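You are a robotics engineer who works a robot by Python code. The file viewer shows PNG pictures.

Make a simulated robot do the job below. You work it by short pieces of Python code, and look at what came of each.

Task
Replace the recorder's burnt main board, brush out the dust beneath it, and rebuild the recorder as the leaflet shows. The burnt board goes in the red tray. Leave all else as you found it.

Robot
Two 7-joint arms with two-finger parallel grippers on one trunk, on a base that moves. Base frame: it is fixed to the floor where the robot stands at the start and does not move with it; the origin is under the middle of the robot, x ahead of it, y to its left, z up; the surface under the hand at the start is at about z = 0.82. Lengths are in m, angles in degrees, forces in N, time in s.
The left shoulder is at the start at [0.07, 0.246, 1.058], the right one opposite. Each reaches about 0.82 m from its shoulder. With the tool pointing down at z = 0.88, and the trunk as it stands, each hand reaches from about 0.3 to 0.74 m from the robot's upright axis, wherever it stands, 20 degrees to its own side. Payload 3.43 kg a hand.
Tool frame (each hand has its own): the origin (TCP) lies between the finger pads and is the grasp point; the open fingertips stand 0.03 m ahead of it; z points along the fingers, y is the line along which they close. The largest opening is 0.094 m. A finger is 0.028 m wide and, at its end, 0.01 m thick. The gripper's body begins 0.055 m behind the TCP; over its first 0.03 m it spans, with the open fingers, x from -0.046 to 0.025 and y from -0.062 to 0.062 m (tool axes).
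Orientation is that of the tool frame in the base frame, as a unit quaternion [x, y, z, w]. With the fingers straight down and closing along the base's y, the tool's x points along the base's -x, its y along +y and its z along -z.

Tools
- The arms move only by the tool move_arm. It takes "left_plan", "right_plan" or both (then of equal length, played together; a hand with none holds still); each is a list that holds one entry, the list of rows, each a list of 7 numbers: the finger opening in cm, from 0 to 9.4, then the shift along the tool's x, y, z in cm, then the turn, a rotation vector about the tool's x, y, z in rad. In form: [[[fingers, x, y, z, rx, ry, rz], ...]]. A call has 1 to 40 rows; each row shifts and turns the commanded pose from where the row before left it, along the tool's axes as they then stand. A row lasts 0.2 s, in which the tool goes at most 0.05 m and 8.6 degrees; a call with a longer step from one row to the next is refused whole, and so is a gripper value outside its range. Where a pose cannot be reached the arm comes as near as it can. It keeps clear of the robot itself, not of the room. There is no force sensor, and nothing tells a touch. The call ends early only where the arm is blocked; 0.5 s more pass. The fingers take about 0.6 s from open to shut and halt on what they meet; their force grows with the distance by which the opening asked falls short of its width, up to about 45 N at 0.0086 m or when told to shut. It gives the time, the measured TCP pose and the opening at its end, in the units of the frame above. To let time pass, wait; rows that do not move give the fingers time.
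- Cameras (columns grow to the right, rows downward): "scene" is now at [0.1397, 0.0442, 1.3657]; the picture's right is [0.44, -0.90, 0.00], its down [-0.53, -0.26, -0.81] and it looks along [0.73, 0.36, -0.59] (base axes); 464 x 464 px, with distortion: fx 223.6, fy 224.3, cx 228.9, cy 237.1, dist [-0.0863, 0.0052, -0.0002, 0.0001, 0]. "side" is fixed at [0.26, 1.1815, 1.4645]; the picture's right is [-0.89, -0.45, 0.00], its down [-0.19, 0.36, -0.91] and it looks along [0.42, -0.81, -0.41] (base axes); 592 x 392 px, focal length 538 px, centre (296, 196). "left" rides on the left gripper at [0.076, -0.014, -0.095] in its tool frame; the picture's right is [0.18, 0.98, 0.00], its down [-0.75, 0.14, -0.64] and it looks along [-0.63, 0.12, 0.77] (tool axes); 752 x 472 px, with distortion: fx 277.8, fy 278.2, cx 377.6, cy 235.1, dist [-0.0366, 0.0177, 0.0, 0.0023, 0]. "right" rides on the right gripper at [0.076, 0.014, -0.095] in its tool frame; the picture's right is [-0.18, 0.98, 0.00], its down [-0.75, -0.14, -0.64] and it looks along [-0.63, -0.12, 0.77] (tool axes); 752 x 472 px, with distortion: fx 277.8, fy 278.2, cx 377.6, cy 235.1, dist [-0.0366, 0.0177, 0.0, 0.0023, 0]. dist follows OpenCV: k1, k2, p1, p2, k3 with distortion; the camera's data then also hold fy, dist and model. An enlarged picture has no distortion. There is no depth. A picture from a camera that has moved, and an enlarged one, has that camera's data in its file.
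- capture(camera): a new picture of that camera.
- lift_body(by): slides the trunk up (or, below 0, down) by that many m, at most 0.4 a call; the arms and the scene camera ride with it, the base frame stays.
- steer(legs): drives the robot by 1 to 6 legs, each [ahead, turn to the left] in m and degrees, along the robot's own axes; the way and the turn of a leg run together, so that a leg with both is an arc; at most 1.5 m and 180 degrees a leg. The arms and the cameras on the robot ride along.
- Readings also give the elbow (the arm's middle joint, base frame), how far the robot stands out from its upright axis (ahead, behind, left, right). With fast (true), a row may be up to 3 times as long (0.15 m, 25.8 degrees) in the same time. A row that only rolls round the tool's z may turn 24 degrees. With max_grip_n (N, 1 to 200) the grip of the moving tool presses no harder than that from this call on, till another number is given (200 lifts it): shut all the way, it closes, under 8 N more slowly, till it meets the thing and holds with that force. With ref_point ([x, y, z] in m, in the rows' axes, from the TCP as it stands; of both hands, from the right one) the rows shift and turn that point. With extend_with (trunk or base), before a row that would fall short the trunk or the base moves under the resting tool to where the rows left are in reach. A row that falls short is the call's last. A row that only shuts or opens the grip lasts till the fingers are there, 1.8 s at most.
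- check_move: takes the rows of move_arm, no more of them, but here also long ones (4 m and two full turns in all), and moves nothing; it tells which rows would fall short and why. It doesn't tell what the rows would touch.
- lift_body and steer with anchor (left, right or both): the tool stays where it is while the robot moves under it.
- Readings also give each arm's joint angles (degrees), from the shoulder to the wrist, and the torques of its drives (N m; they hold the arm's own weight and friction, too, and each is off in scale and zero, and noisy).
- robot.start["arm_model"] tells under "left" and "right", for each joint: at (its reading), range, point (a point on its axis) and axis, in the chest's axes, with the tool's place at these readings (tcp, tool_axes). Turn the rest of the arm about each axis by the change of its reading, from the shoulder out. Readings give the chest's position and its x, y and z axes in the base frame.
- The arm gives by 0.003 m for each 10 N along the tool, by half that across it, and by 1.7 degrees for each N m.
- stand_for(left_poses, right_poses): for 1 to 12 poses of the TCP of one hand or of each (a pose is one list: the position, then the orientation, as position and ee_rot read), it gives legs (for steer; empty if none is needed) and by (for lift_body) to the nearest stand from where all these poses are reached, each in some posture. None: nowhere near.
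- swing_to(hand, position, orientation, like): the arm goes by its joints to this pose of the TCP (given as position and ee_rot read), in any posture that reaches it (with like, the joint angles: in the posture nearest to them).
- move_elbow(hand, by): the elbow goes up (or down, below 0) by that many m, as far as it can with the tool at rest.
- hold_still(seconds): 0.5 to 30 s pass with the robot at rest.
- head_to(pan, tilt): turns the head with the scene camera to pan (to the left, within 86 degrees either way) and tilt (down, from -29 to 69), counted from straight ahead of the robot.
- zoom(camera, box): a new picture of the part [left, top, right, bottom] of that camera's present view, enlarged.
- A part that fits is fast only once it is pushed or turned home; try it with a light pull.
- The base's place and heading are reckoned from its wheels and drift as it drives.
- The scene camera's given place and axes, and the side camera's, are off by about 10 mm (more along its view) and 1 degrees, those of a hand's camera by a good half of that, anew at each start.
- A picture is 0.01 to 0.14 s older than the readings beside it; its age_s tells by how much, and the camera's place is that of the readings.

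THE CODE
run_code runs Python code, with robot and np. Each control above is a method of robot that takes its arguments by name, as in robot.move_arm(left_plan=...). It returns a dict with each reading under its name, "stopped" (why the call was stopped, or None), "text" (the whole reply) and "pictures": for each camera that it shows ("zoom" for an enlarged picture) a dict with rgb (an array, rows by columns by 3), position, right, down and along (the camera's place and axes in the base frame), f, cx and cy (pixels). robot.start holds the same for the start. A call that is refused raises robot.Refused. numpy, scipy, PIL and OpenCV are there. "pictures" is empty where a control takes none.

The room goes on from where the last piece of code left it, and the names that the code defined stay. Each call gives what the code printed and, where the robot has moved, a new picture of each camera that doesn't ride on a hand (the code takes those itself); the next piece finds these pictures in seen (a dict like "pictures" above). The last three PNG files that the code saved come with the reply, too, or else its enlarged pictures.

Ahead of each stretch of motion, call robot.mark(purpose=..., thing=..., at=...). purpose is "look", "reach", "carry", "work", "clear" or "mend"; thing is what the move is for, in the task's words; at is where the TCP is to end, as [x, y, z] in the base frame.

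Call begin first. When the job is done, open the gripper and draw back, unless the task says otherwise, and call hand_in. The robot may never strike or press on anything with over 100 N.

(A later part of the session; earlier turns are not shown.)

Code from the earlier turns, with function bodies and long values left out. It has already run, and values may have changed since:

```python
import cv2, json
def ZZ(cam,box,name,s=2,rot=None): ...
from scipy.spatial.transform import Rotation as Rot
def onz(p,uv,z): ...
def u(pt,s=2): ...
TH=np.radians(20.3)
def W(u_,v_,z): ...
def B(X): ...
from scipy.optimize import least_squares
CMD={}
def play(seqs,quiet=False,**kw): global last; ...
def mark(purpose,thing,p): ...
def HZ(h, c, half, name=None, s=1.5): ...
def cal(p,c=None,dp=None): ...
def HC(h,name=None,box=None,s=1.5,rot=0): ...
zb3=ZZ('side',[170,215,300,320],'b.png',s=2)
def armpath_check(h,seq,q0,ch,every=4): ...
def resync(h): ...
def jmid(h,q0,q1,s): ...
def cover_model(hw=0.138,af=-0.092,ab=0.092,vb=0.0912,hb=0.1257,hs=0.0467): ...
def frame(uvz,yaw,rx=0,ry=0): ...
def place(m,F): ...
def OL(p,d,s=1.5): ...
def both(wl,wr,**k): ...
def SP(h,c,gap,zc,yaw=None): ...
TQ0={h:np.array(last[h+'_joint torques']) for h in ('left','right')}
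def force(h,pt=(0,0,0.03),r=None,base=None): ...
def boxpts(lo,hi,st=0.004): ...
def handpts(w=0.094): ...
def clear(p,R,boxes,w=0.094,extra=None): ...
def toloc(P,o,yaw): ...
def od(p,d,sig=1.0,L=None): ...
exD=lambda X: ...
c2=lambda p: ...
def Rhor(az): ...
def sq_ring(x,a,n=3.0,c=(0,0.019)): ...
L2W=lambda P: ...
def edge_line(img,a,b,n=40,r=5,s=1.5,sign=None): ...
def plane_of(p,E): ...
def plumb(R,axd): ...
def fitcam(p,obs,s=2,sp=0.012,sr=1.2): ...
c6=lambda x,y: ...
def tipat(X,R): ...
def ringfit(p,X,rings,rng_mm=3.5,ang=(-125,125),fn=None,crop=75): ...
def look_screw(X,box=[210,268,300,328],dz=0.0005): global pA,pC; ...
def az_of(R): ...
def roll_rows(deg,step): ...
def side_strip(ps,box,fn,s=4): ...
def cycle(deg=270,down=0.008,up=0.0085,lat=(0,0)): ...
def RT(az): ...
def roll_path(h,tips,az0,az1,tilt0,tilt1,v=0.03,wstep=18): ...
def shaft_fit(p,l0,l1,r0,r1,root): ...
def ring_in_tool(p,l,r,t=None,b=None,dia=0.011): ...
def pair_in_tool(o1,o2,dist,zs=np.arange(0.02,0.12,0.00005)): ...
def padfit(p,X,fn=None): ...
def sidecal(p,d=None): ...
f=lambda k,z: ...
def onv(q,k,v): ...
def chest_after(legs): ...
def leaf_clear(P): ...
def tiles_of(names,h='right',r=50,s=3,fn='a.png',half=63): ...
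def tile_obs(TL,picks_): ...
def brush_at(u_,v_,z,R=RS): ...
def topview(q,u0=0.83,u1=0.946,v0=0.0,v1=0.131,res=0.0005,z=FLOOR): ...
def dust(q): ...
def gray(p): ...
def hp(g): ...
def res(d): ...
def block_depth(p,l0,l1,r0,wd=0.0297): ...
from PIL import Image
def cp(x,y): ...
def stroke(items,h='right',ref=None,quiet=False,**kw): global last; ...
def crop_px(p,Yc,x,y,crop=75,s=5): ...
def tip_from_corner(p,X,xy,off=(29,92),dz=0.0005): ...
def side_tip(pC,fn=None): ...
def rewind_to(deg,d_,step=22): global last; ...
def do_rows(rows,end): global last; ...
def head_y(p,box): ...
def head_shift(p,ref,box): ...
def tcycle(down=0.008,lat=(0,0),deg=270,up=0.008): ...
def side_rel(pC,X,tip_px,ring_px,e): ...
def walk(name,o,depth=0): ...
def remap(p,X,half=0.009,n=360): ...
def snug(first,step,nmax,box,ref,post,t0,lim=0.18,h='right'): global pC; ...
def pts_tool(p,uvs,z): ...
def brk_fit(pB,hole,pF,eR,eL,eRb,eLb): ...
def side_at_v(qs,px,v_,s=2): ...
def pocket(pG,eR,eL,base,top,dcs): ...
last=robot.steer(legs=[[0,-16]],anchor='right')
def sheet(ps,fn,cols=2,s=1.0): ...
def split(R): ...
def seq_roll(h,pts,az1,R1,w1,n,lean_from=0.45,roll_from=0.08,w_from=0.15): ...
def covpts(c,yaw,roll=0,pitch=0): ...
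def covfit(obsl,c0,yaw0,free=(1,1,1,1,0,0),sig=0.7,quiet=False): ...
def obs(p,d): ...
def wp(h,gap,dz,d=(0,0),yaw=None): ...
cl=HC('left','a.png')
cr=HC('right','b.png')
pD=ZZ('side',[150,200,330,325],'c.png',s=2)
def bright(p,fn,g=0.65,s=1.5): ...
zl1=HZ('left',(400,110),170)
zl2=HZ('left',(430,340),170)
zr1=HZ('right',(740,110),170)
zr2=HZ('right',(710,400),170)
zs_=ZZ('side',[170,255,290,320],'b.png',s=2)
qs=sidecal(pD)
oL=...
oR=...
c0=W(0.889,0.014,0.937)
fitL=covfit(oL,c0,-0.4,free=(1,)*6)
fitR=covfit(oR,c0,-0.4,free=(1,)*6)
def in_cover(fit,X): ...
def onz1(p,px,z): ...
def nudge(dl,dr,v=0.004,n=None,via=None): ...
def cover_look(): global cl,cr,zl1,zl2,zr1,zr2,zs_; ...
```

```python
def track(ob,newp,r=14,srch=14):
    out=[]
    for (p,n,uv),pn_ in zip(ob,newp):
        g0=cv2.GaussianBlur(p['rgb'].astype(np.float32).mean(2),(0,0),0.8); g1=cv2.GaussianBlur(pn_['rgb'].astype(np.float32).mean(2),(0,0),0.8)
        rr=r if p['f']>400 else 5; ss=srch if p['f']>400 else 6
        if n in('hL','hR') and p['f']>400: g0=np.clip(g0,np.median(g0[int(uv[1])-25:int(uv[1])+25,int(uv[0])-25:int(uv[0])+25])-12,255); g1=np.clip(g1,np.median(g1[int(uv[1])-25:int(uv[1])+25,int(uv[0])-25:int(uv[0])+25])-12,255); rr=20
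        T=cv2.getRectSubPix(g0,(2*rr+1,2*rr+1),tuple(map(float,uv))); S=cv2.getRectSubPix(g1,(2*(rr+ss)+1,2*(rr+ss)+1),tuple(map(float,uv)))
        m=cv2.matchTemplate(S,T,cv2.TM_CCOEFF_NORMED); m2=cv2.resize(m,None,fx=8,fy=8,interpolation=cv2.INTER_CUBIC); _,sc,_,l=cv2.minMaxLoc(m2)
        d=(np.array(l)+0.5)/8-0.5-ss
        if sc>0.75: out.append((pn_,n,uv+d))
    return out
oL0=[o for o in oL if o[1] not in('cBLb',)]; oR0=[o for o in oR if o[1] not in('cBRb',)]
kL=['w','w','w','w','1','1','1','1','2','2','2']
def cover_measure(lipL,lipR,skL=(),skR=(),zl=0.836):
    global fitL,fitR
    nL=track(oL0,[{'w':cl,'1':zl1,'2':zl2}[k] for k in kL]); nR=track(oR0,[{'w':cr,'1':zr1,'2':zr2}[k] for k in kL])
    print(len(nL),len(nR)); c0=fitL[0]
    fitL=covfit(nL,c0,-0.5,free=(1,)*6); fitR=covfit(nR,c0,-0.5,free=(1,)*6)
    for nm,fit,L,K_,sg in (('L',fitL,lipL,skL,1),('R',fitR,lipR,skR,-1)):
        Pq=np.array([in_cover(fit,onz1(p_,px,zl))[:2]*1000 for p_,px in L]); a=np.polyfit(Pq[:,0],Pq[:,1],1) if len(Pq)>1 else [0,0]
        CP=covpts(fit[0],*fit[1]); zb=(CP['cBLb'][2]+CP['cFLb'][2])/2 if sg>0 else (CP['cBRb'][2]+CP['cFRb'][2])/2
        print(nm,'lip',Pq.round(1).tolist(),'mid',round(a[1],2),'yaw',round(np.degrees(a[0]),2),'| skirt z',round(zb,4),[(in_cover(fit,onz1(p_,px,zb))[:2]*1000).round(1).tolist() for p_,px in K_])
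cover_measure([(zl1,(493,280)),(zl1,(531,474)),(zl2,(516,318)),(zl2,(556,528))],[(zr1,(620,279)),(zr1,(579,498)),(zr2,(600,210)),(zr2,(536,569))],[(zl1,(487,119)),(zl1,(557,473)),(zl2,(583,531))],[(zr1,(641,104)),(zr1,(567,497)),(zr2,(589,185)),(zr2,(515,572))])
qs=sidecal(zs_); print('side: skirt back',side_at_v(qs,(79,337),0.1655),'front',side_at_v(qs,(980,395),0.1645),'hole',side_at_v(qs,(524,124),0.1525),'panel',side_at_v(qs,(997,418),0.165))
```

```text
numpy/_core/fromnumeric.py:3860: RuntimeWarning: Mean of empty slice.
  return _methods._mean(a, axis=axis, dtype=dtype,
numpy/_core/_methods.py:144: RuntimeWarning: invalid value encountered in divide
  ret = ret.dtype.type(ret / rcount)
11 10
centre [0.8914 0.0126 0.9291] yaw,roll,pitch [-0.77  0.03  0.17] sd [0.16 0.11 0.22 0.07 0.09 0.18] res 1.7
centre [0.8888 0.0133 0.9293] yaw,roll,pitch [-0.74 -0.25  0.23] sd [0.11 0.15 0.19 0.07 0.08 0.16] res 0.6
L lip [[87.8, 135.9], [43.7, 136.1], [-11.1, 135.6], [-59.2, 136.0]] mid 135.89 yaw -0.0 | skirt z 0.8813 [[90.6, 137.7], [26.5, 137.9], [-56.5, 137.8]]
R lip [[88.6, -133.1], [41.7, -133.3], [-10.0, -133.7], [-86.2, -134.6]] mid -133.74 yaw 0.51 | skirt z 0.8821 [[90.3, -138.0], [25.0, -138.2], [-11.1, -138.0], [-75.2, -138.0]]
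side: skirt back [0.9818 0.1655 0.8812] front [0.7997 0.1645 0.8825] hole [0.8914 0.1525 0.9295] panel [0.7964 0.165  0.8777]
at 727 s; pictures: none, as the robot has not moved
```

```python
mark('carry','cover',CMD['left'][0]-np.array([0,0,0.051]))
nudge((-0.0002,0.0013,-0.0012),(0.001,0.0013,-0.002))
cover_look()
```

```text
left at [0.8557 0.1249 0.9432] err mm [ 2.5  4.6 -3.3] deg [1.02 0.21 0.98] w 0.0937 q [121.3, -20.5, 13.1, 53.4, 42.7, -22.0, 165.0] elb [0.45 0.34 1.17] tq [18.8, -2.06, 6.07, -8.92, 1.23, 0.21, -0.09] cz 1.0591
right at [ 0.8537 -0.0958  0.9401] err mm [-0.9 -7.5 -1.5] deg [-0.97  0.22 -1.31] w 0.0938 q [130.9, 23.1, 3.1, 72.3, 56.4, -38.8, 125.2] elb [ 0.43 -0.16  1.21] tq [18.46, -8.2, 11.73, -4.88, 1.03, -1.69, 0.07] cz 1.0591
at 728 s; pictures: scene, side, c.png, a.png, b.png
```

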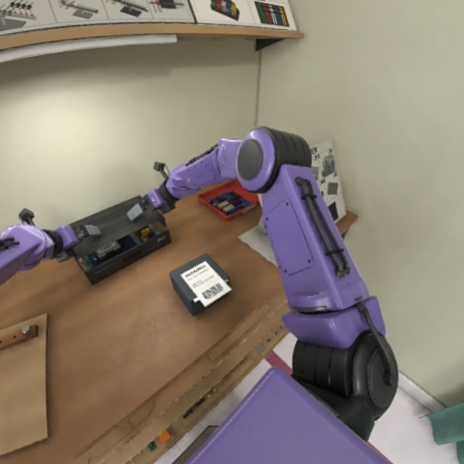

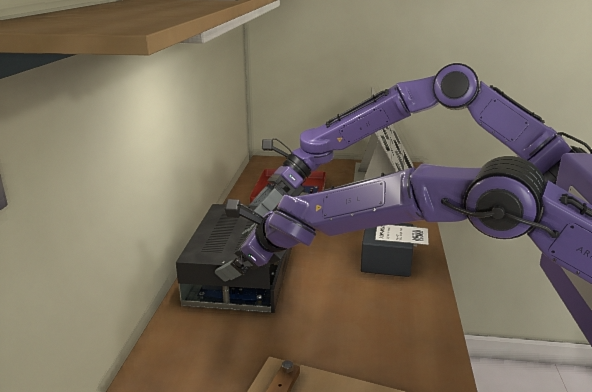

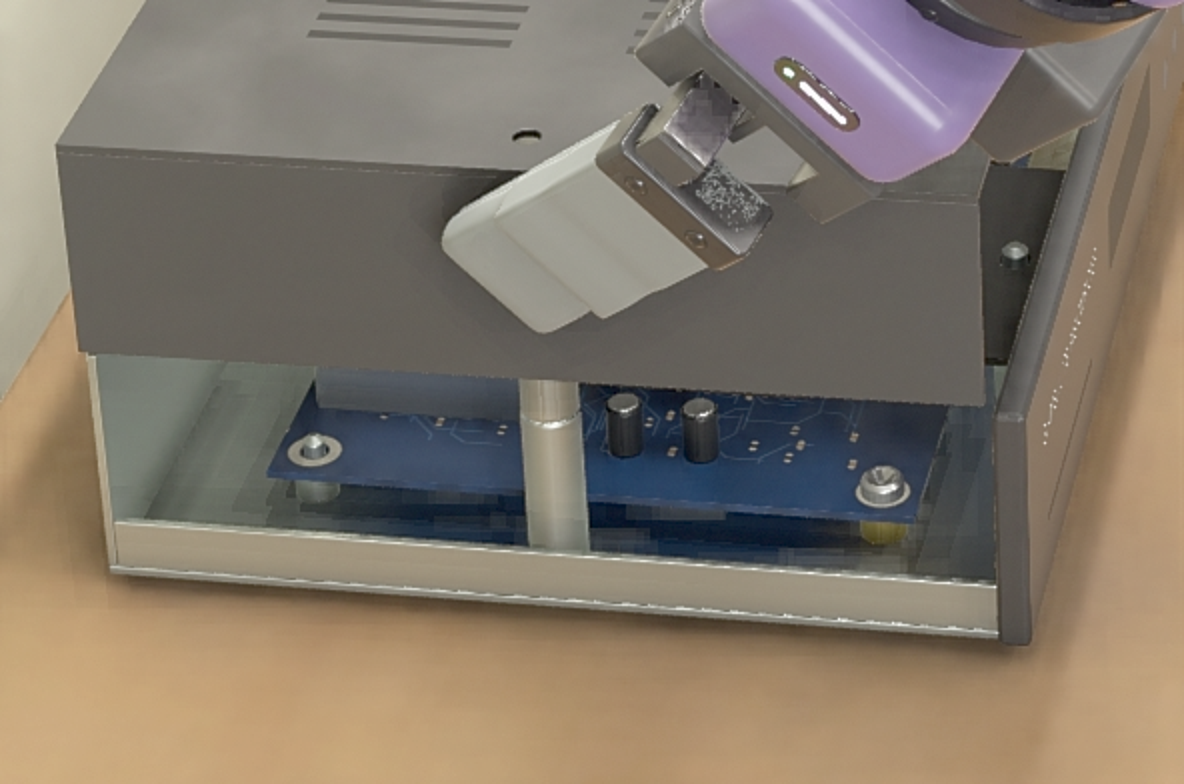

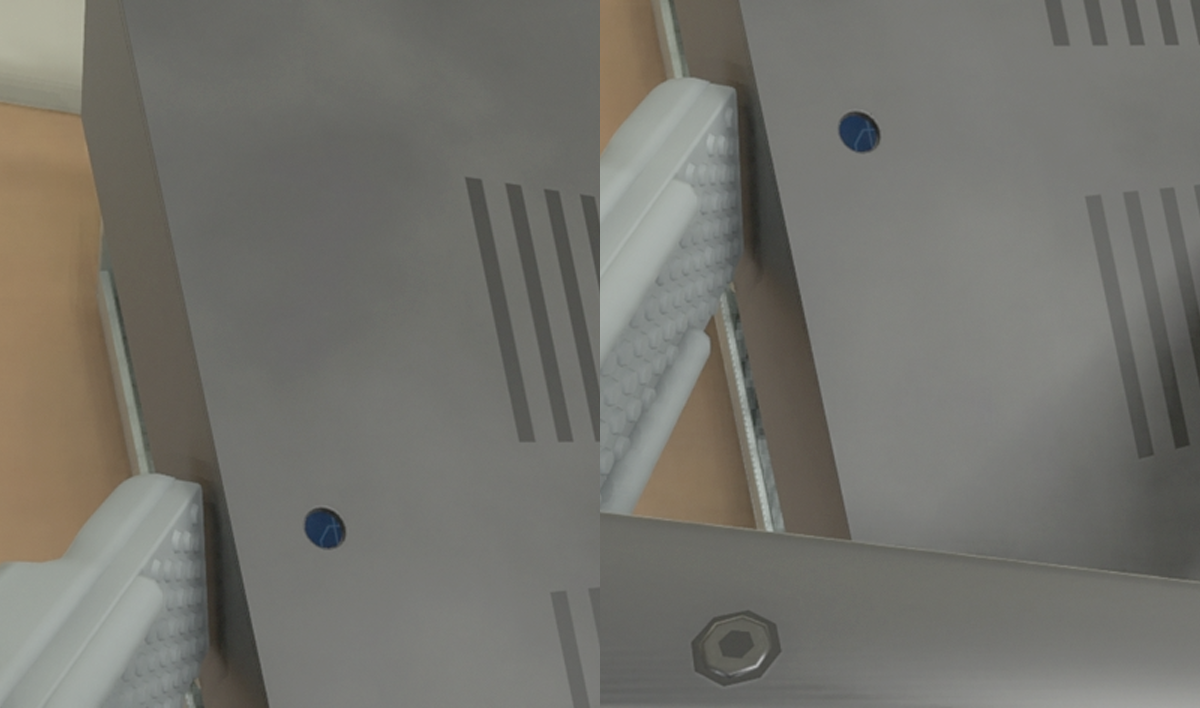

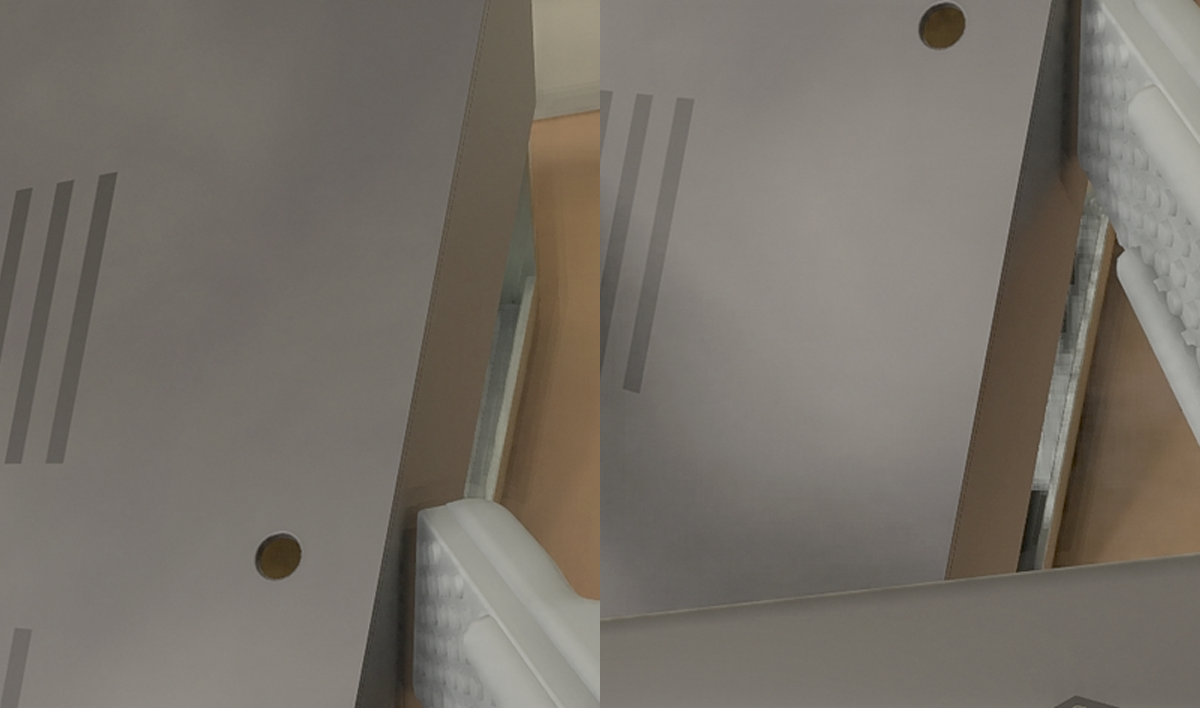

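```python
cover_measure([(zl1,(503,271)),(zl1,(542,473)),(zl2,(527,305)),(zl2,(568,530))],[(zr1,(630,278)),(zr1,(590,499)),(zr2,(607,222)),(zr2,(547,568))],[(zl1,(481,117)),(zl1,(555,473)),(zl2,(585,531))],[(zr1,(635,106)),(zr1,(564,497)),(zr2,(587,185)),(zr2,(517,572))])
qs=sidecal(zs_); print('side: skirt back',side_at_v(qs,(80,351),0.1665),'front',side_at_v(qs,(985,406),0.1655),'hole',side_at_v(qs,(526,135),0.1535))
print('right wall corner',(in_cover(fitR,onz1(zr1,(629,140),0.877))*1000).round(1))
```

```text
11 10
centre [0.8914 0.015  0.9274] yaw,roll,pitch [-0.22  0.25  0.22] sd [0.16 0.12 0.22 0.07 0.09 0.18] res 1.9
centre [0.8898 0.0155 0.9271] yaw,roll,pitch [-0.33 -0.05  0.25] sd [0.11 0.15 0.19 0.07 0.08 0.16] res 0.6
L lip [[89.3, 132.9], [43.4, 133.6], [-8.7, 133.0], [-60.2, 134.2]] mid 133.53 yaw -0.39 | skirt z 0.8802 [[90.8, 138.0], [26.5, 138.0], [-56.6, 137.9]]
R lip [[86.9, -135.8], [40.5, -136.0], [-12.5, -135.7], [-84.5, -136.4]] mid -135.99 yaw 0.16 | skirt z 0.8794 [[90.1, -137.6], [25.0, -137.8], [-11.2, -137.5], [-75.0, -137.7]]
side: skirt back [0.9815 0.1665 0.8786] front [0.7986 0.1655 0.8807] hole [0.8909 0.1535 0.9277]
right wall corner [  86.2 -137.3  -50.1]
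at 728 s; pictures: none, as the robot has not moved
```

```python
mark('carry','cover',CMD['left'][0]-np.array([0,0,0.05]))
nudge((0.0002,-0.0007,-0.005),(0.0,-0.0007,0.0))
cover_look()
```

```text
left at [0.857  0.125  0.9372] err mm [ 3.6  5.5 -4.3] deg [1.09 0.22 1.13] w 0.0937 q [120.4, -20.7, 12.9, 52.8, 42.7, -21.7, 164.9] elb [0.45 0.34 1.17] tq [18.64, -2.69, 6.52, -9.04, 1.17, 0.0, -0.08] cz 1.0591
right at [ 0.8524 -0.0964  0.9393] err mm [-2.2 -7.4 -2.3] deg [-1.07  0.23 -1.35] w 0.0938 q [131.0, 23.2, 3.0, 72.5, 56.3, -38.7, 124.9] elb [ 0.43 -0.16  1.21] tq [19.09, -9.03, 11.81, -4.98, 1.09, -1.79, 0.16] cz 1.0591
at 729 s; pictures: scene, side, c.png, a.png, b.png
```

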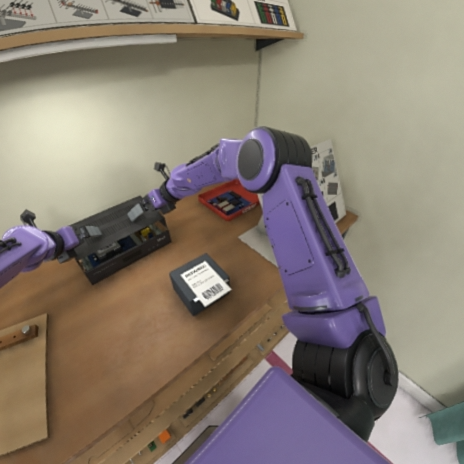

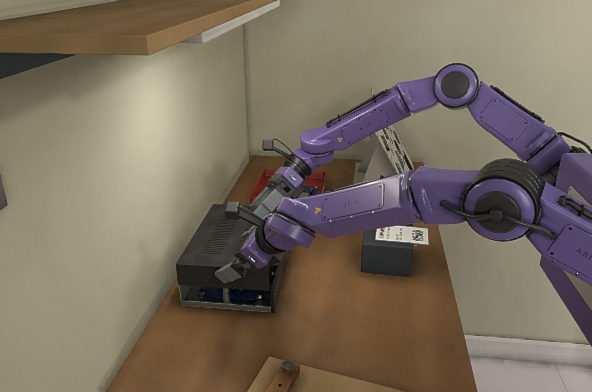

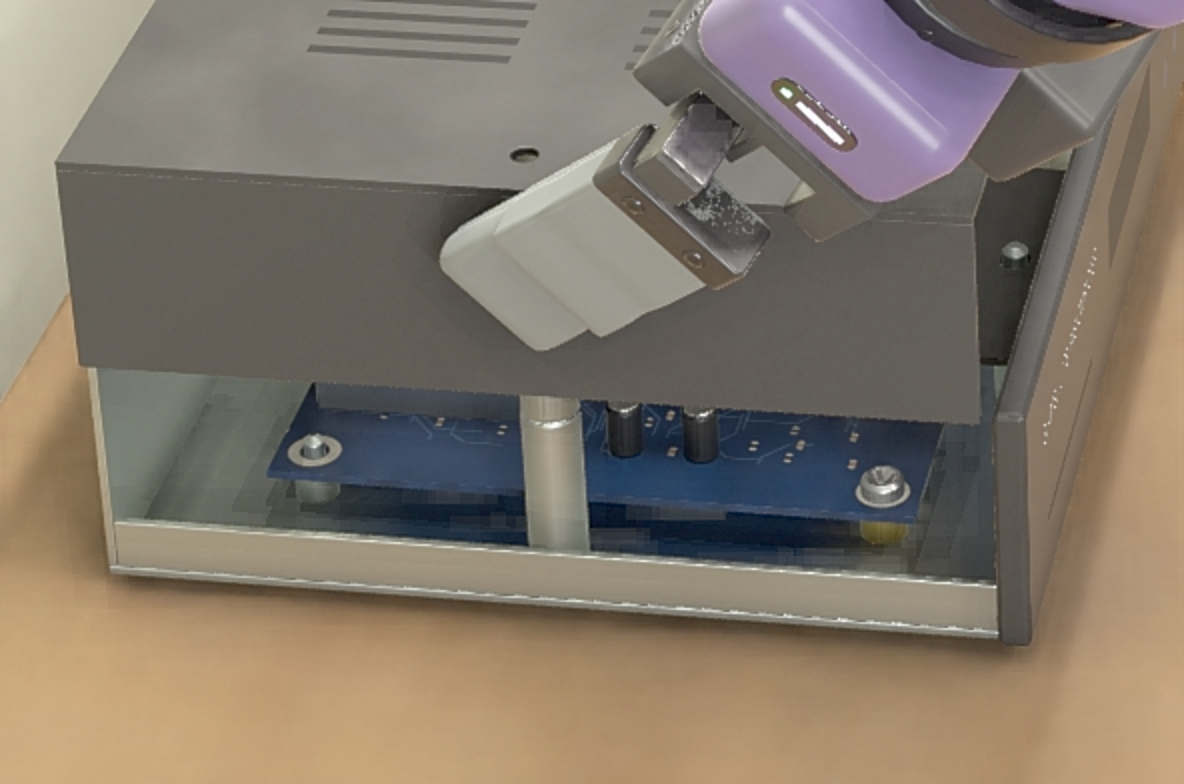

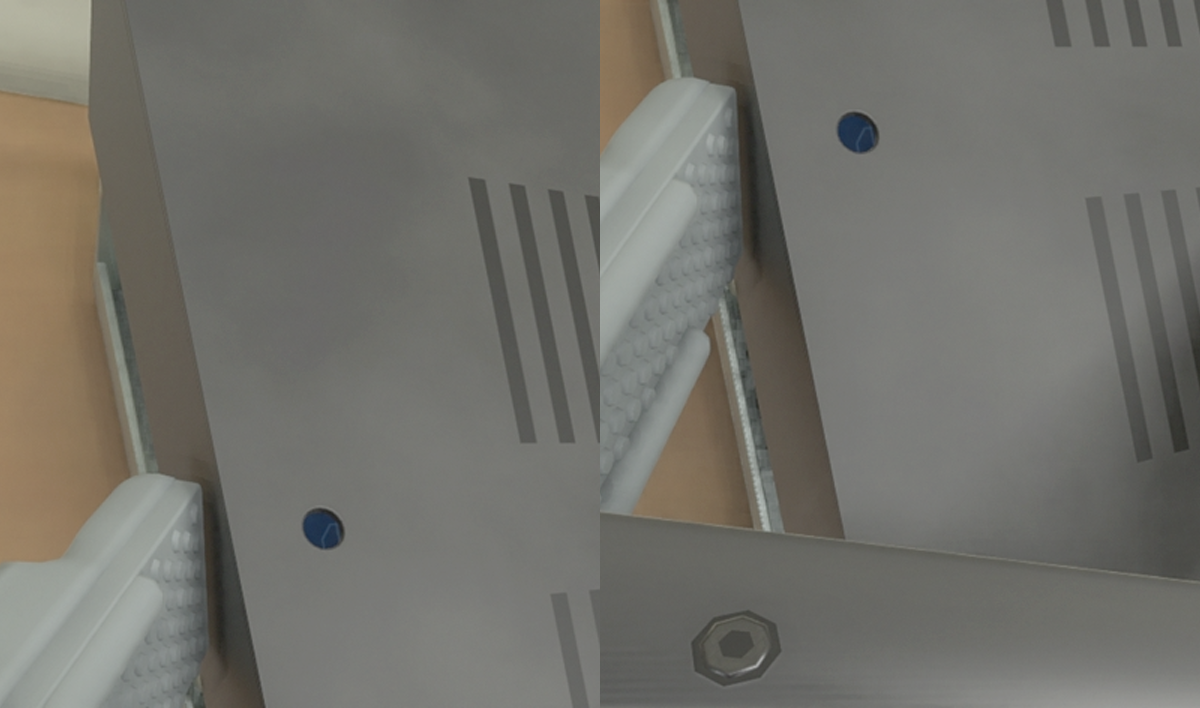

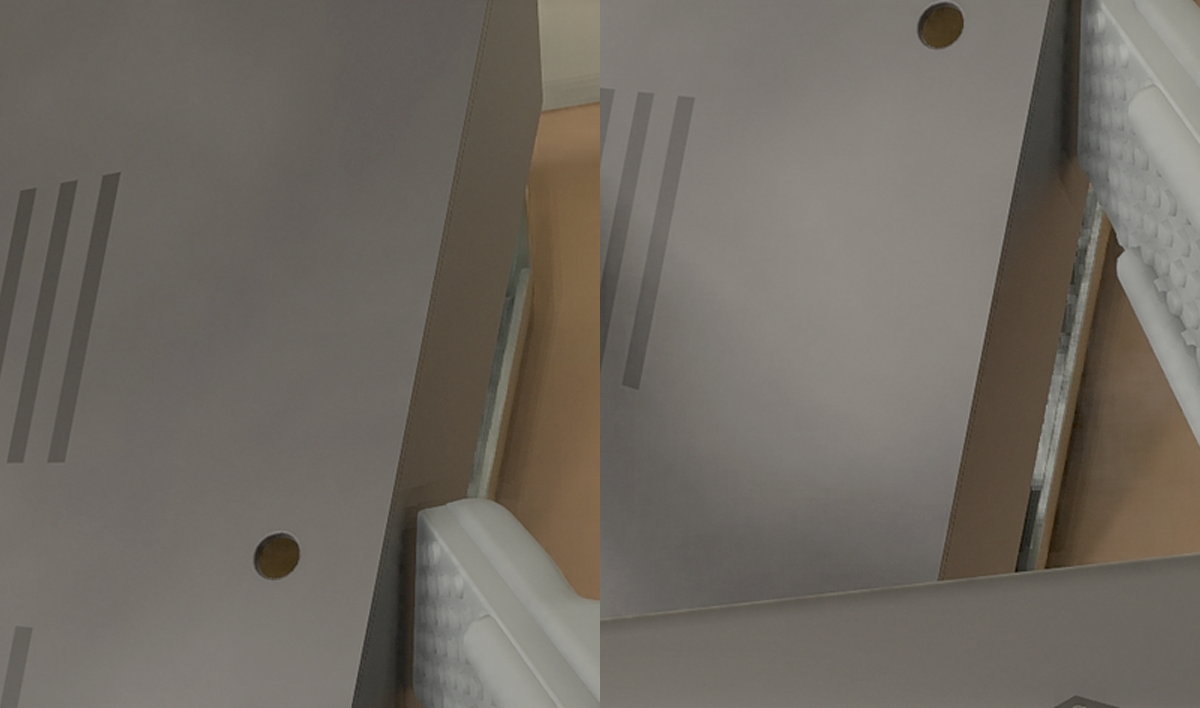

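```python
cover_measure([(zl1,(502,264)),(zl1,(542,473)),(zl2,(525,305)),(zl2,(567,530))],[(zr1,(625,269)),(zr1,(583,498)),(zr2,(602,212)),(zr2,(538,569))],[(zl1,(489,118)),(zl1,(558,473)),(zl2,(585,531))],[(zr1,(643,106)),(zr1,(568,497)),(zr2,(590,183)),(zr2,(515,572))])
qs=sidecal(zs_); print('side: skirt back',side_at_v(qs,(80,365),0.1655),'front',side_at_v(qs,(980,423),0.1645),'hole',side_at_v(qs,(524,155),0.1525))
```

```text
11 10
centre [0.8914 0.014  0.9238] yaw,roll,pitch [-0.6  -0.61  0.27] sd [0.16 0.11 0.22 0.07 0.09 0.18] res 1.7
centre [0.8896 0.0146 0.9237] yaw,roll,pitch [-0.65 -0.8   0.21] sd [0.11 0.15 0.19 0.07 0.08 0.16] res 0.5
L lip [[87.4, 134.0], [41.2, 134.4], [-9.5, 133.7], [-59.6, 134.3]] mid 134.11 yaw -0.02 | skirt z 0.8745 [[90.7, 137.1], [26.4, 137.4], [-56.6, 137.0]]
R lip [[88.0, -134.6], [40.1, -135.0], [-10.9, -135.1], [-85.0, -136.0]] mid -135.23 yaw 0.44 | skirt z 0.8778 [[89.9, -138.6], [25.0, -138.6], [-10.8, -138.4], [-75.3, -138.3]]
side: skirt back [0.9822 0.1655 0.8746] front [0.7999 0.1645 0.8759] hole [0.8918 0.1525 0.9224]
at 729 s; pictures: none, as the robot has not moved
```

```python
mark('carry','cover',CMD['left'][0]-np.array([0,0,0.044]))
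nudge((-0.0004,0.0003,-0.0345),(0.0006,0.0003,-0.038),v=0.005,via=((0,0.0001,-0.002),(0.0002,0.0001,-0.0055)))
cover_look()
```

```text
left at [0.8556 0.1245 0.9043] err mm [ 2.7  4.6 -2.7] deg [1.02 0.21 0.98] w 0.0937 q [116.4, -19.7, 14.4, 52.6, 42.3, -17.9, 159.9] elb [0.45 0.34 1.15] tq [18.32, -2.05, 6.35, -8.8, 0.98, -0.1, 0.05] cz 1.0591
right at [ 0.8543 -0.0969  0.9018] err mm [-0.8 -8.2 -1.8] deg [-0.87  0.22 -1.28] w 0.0938 q [126.2, 25.2, 5.8, 71.9, 57.2, -35.9, 119.4] elb [ 0.44 -0.16  1.19] tq [19.62, -8.22, 11.9, -4.58, 0.84, -1.93, 0.07] cz 1.0591
at 731 s; pictures: scene, side, c.png, a.png, b.png
```

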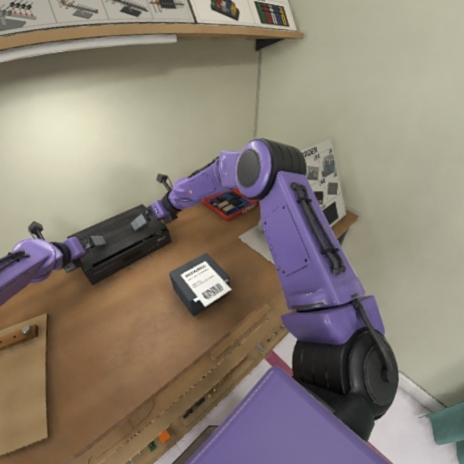

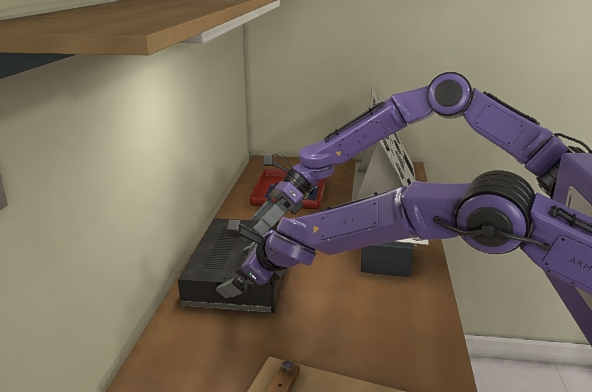

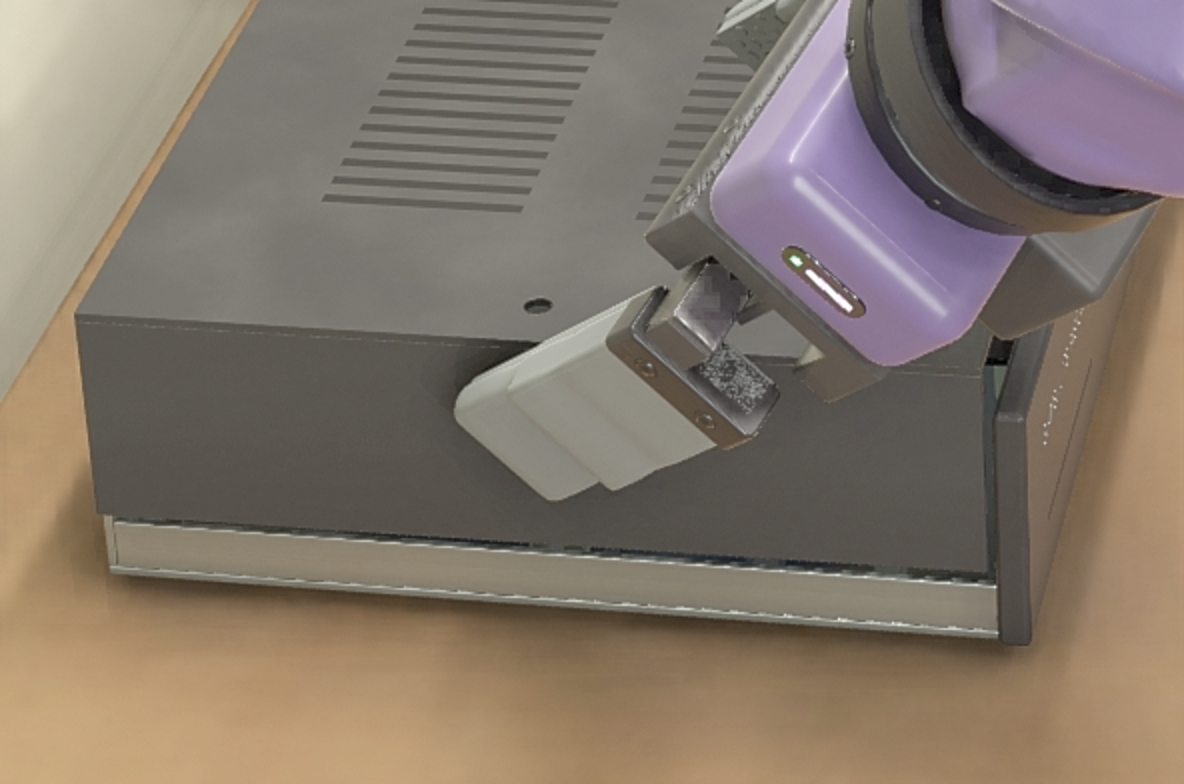

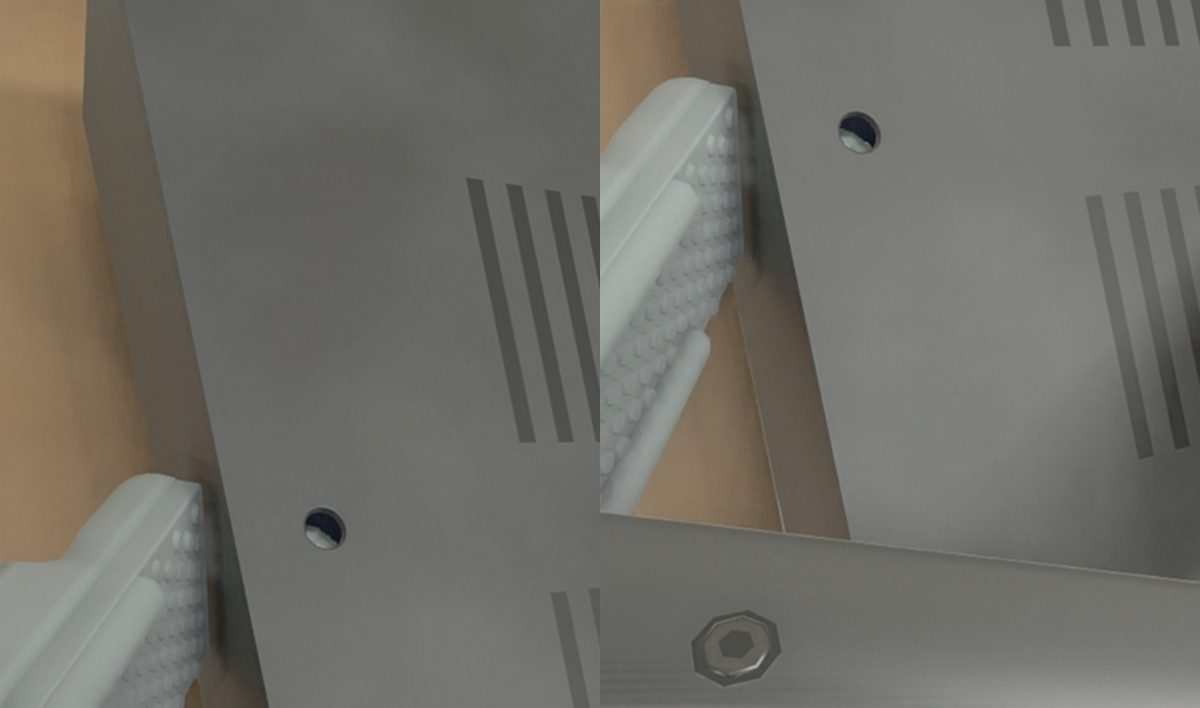

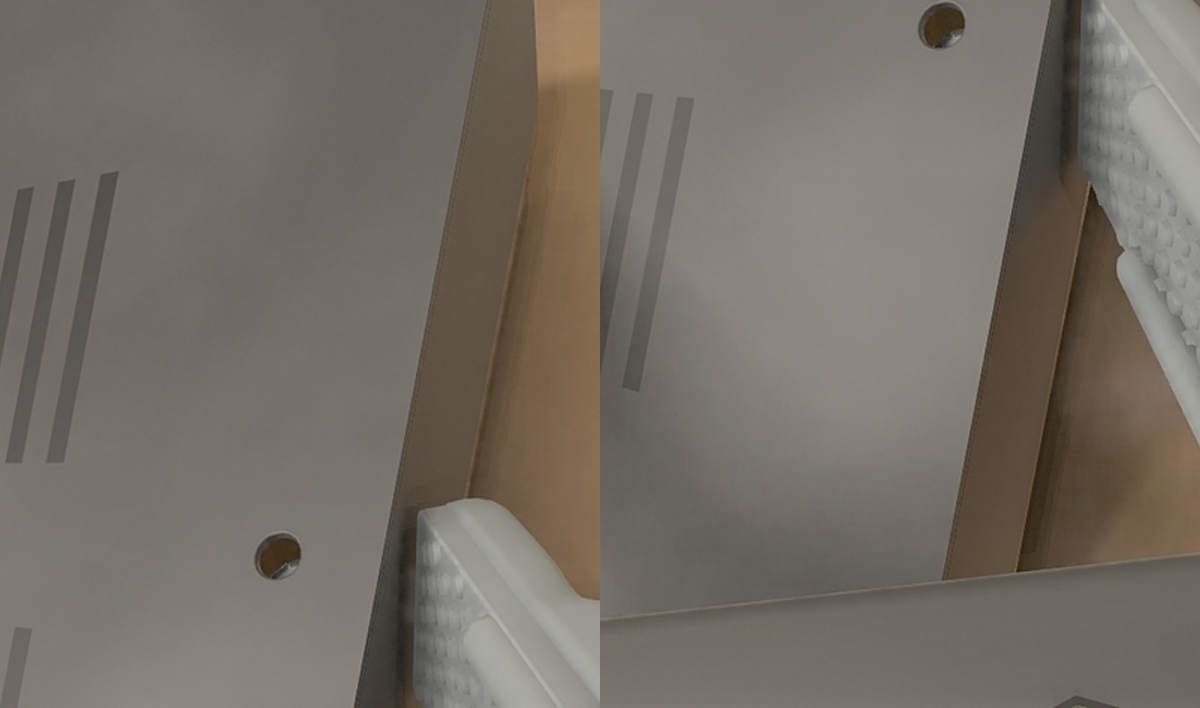

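```python
for h in ('left','right'): TQ0[h]=np.array(last[h+'_joint torques'])
mark('carry','cover',CMD['left'][0]-np.array([0,0,0.011]))
nudge((-0.0003,0.0,-0.0083),(-0.0003,0.0,-0.0083),v=0.003)
print('force L',force('left',(0,-0.047,0.03)),'R',force('right',(0,0.047,0.03)))
def hole_look():
    global hl_,hr_,zs_
    hl_=HZ('left',(470,238),63); hr_=HZ('right',(654,250),63)
    zs_=ZZ('side',[170,255,290,320],'b.png',s=2); bright(zs_,'b.png',s=2)
    def br(p): return cv2.resize((255*(p['rgb'][236-75:236+75,376-75:376+75]/255.)**0.7).astype(np.uint8),None,fx=4,fy=4,interpolation=cv2.INTER_CUBIC)
    Image.fromarray(np.hstack([br(hl_),br(hr_)])).save('a.png')
hole_look()
```

```text
left at [0.8545 0.1249 0.8956] err mm [ 1.8  5.  -3.1] deg [ 0.97 -0.05  0.92] w 0.0936 q [115.5, -19.4, 15.0, 52.8, 42.1, -16.7, 158.5] elb [0.46 0.35 1.15] tq [19.1, -2.3, 6.26, -8.35, 0.87, -0.15, 0.0] cz 1.0591
right at [ 0.8542 -0.0968  0.8951] err mm [-0.7 -8.  -0.2] deg [-1.08  0.13 -1.38] w 0.0938 q [125.2, 25.5, 6.4, 71.7, 57.4, -35.1, 118.2] elb [ 0.45 -0.17  1.18] tq [18.57, -8.13, 12.27, -4.06, 0.83, -2.23, 0.1] cz 1.0591
force L [-1.8  1.   1.1] R [-0.6  1.2 -0.8]
at 732 s; pictures: scene, side, b.png, a.png
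```

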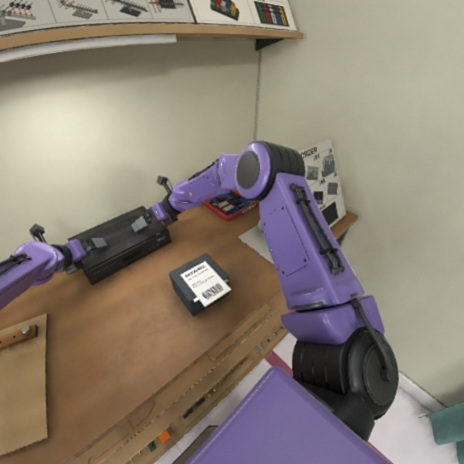

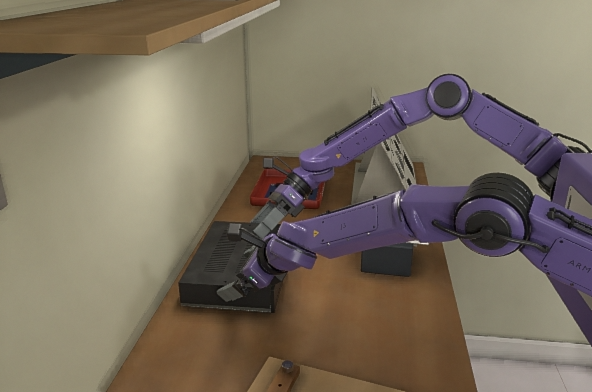

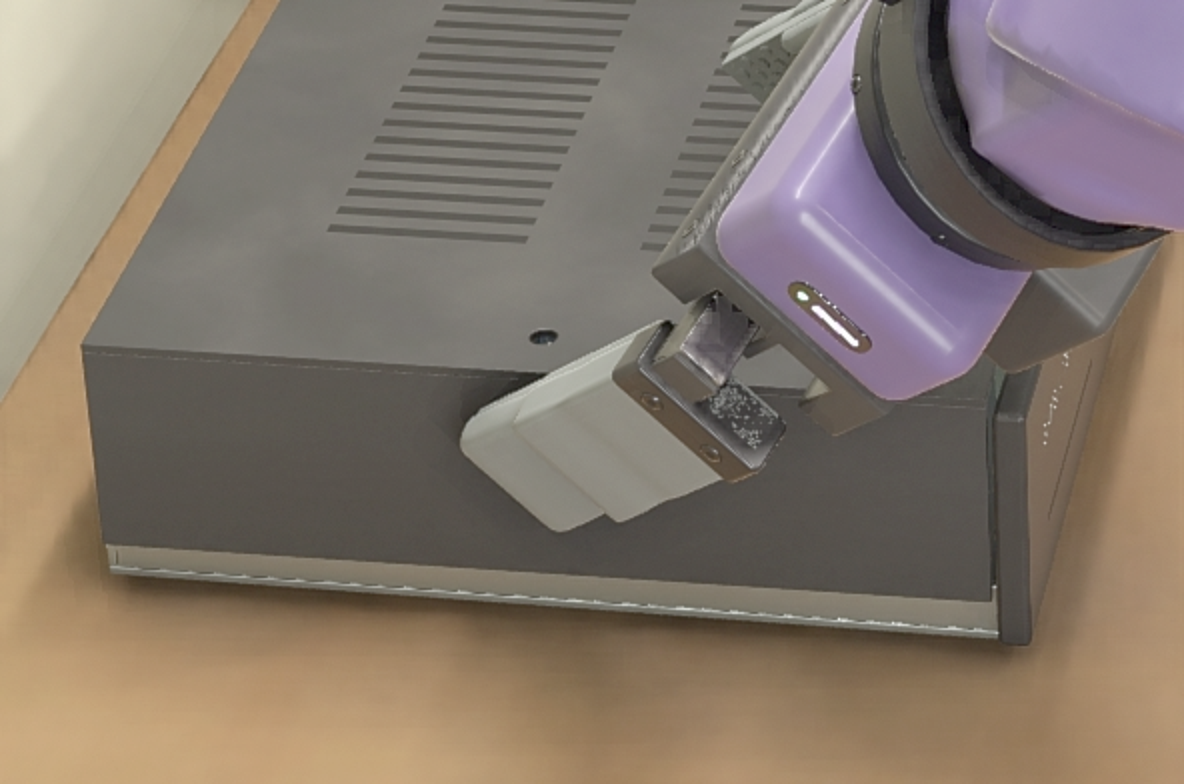

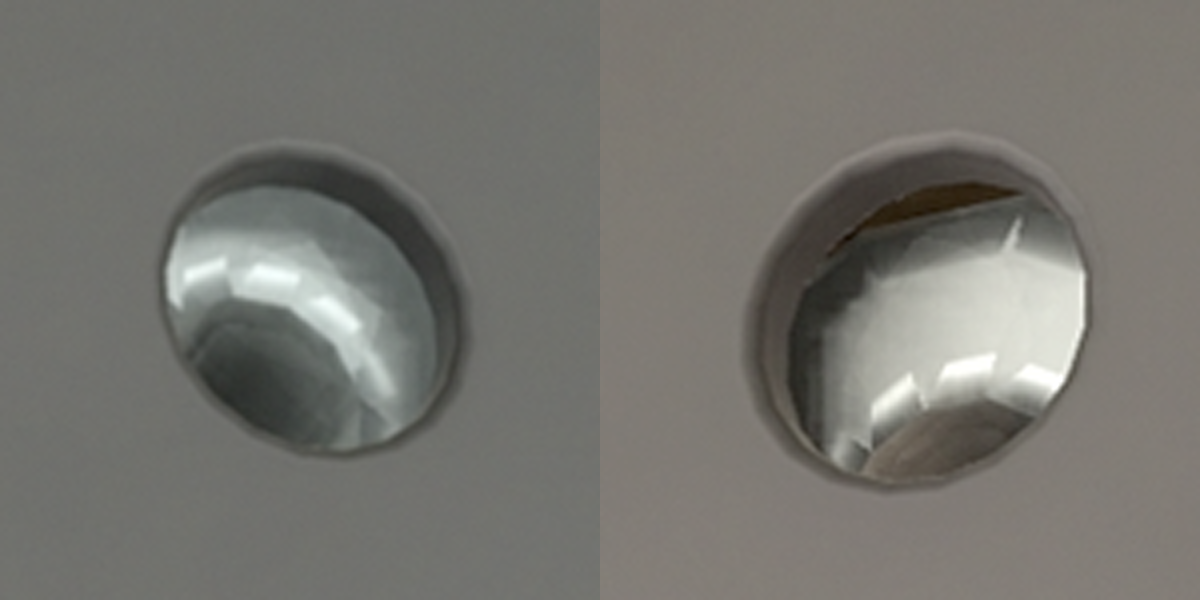

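```python
def hole_off(p,x_off,hole_c,bore,gap,ztop,rb=0.0021):
    q=cal(p); cv=lambda xy: np.array([[376-75+(x-x_off+0.5)/4-0.5,236-75+(y+0.5)/4-0.5] for x,y in xy])
    H=B(onz(q,cv([hole_c]),ztop)).ravel(); Pb=B(onz(q,cv(bore),ztop-gap))
    s=least_squares(lambda c: np.linalg.norm(Pb[:,:2]-c,axis=1)-rb,H[:2]+np.array([-0.001,0]),x_scale=0.001)
    s2=least_squares(lambda c: np.linalg.norm(Pb[:,:2]-c[:2],axis=1)-c[2],np.r_[s.x,rb],x_scale=0.001)
    print('post - hole mm',((s.x-H[:2])*1000).round(2),'free radius',((s2.x[:2]-H[:2])*1000).round(2),round(s2.x[2]*1000,2))
hole_off(hl_,0,(315,299),[(190,345),(215,305),(270,305),(320,345),(355,400),(352,440)],0.0044,0.881)
hole_off(hr_,600,(920,313),[(865,465),(895,425),(950,403),(1010,402),(1040,415)],0.0044,0.881)
qs=sidecal(zs_); print('side: hole',side_at_v(qs,(543,337),0.1524),'post',side_at_v(qs,(548,355),0.1524),'front top',side_at_v(qs,(987,405),0.165),'panel',side_at_v(qs,(997,418),0.165))
print('hole dia',np.linalg.norm(np.diff(B(onz(cal(hl_),np.array([[376-75+160/4,236-75+275/4],[376-75+470/4,236-75+322/4]]),0.881)),axis=0)))
```

```text
post - hole mm [-0.82  0.21] free radius [-0.49 -0.04] 1.81
post - hole mm [-2.25  0.1 ] free radius [-2.31  0.08] 2.15
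side: hole [0.8904 0.1524 0.8804] post [0.8896 0.1524 0.8762] front top [0.7983 0.165  0.8806] panel [0.7964 0.165  0.8777]
hole dia 0.005975995315536385
at 732 s; pictures: none, as the robot has not moved
```

```python
mark('carry','cover',CMD['left'][0]-np.array([0,0,0.003]))
nudge((-0.0005,0.0001,-0.002),(-0.002,0.0001,-0.002),v=0.002)
hole_look()
```

```text
left at [0.8547 0.1263 0.894 ] err mm [ 2.5  6.4 -2.7] deg [1.09 0.09 1.04] w 0.0936 q [115.1, -19.4, 15.0, 52.6, 42.1, -16.6, 158.2] elb [0.46 0.34 1.14] tq [18.57, -3.02, 5.81, -8.93, 0.89, -0.09, 0.07] cz 1.0591
right at [ 0.8511 -0.0949  0.892 ] err mm [-1.7 -6.2 -1.3] deg [-1.04  0.04 -1.52] w 0.0938 q [125.3, 25.9, 6.6, 72.4, 57.5, -34.7, 117.3] elb [ 0.44 -0.17  1.19] tq [18.65, -8.88, 12.06, -3.49, 0.68, -2.22, 0.14] cz 1.0591
at 733 s; pictures: scene, side, b.png, a.png
```

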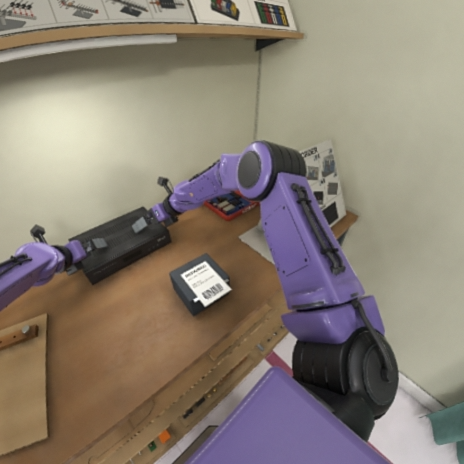

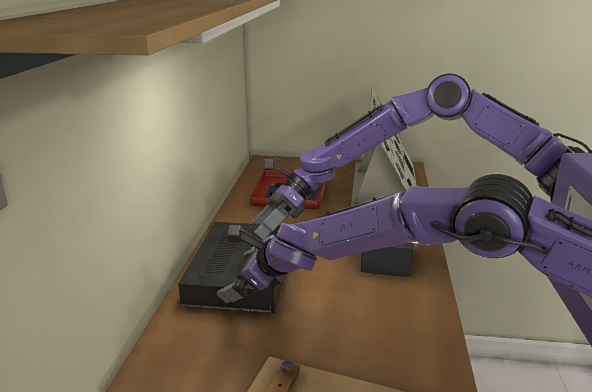

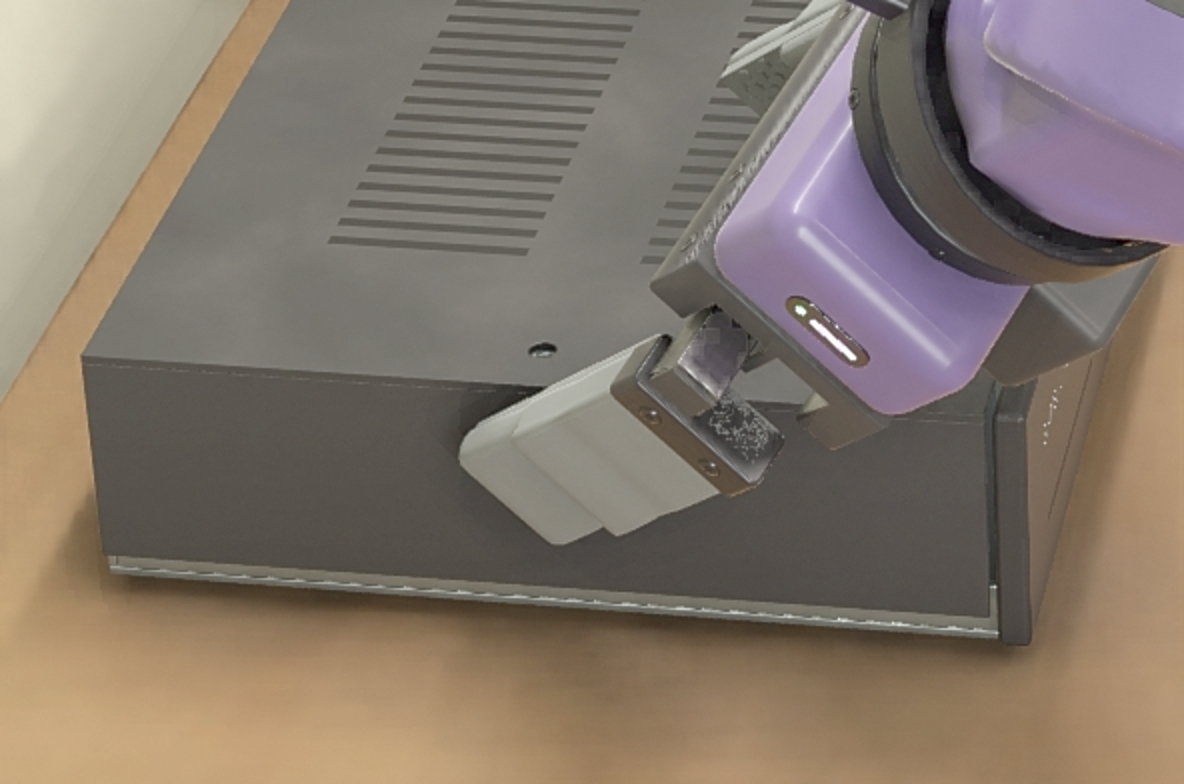

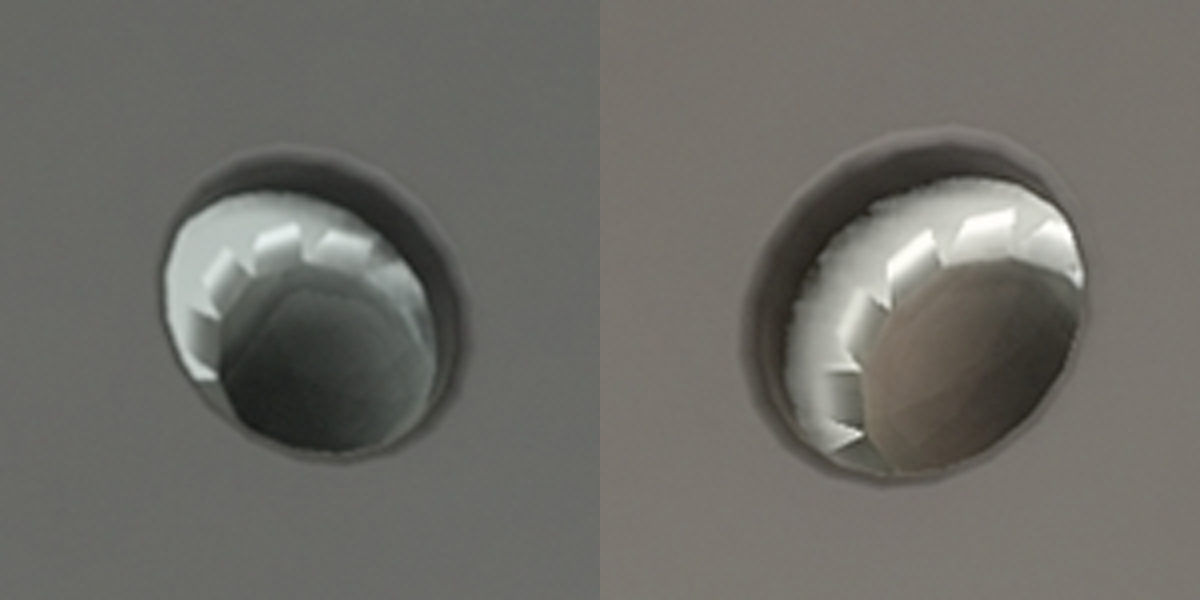

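```python
hole_off(hl_,0,(315,304),[(219,360),(222,318),(255,278),(305,264),(365,275),(410,312)],0.0016,0.8785)
hole_off(hr_,600,(915,306),[(865,430),(862,370),(890,310),(945,267),(1010,257),(1070,272)],0.0016,0.8785)
print('force L',force('left',(0,-0.047,0.03)),'R',force('right',(0,0.047,0.03)))
qs=sidecal(zs_); print('side: hole',side_at_v(qs,(542,350),0.1524),'front top',side_at_v(qs,(985,421),0.165),'front bottom',side_at_v(qs,(989,617),0.165),'back top',side_at_v(qs,(82,356),0.166),'back bottom',side_at_v(qs,(103,555),0.166))
qz=sidecal(zb3); k=752/592
print('before: front bottom',side_at_v(qz,(1298-752,899-472),0.165,s=k),'back bottom',side_at_v(qz,(871-752,871-472),0.166,s=k),'back top',side_at_v(qz,(861-752,779-472),0.166,s=k))
Image.fromarray(np.vstack([np.hstack([remap(p,X_,half=0.02,n=400) for p in (zb3,zs_)]) for X_ in (W(0.80,0.165,0.84),W(0.97,0.165,0.835))])).save('a.png')
```

```text
post - hole mm [-0.74 -0.49] free radius [-0.83 -0.51] 2.17
post - hole mm [-0.65 -0.82] free radius [-0.77 -0.93] 2.23
force L [-0.   0.   0.1] R [-1.2  1.1 -1.2]
side: hole [0.8908 0.1524 0.8773] front top [0.7988 0.165  0.8768] front bottom [0.7989 0.165  0.8305] back top [0.9814 0.166  0.8771] back bottom [0.9814 0.166  0.8294]
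before: front bottom [0.7974 0.165  0.843 ] back bottom [0.9795 0.166  0.8412] back top [0.9796 0.166  0.8867]
at 733 s; pictures: a.png
```

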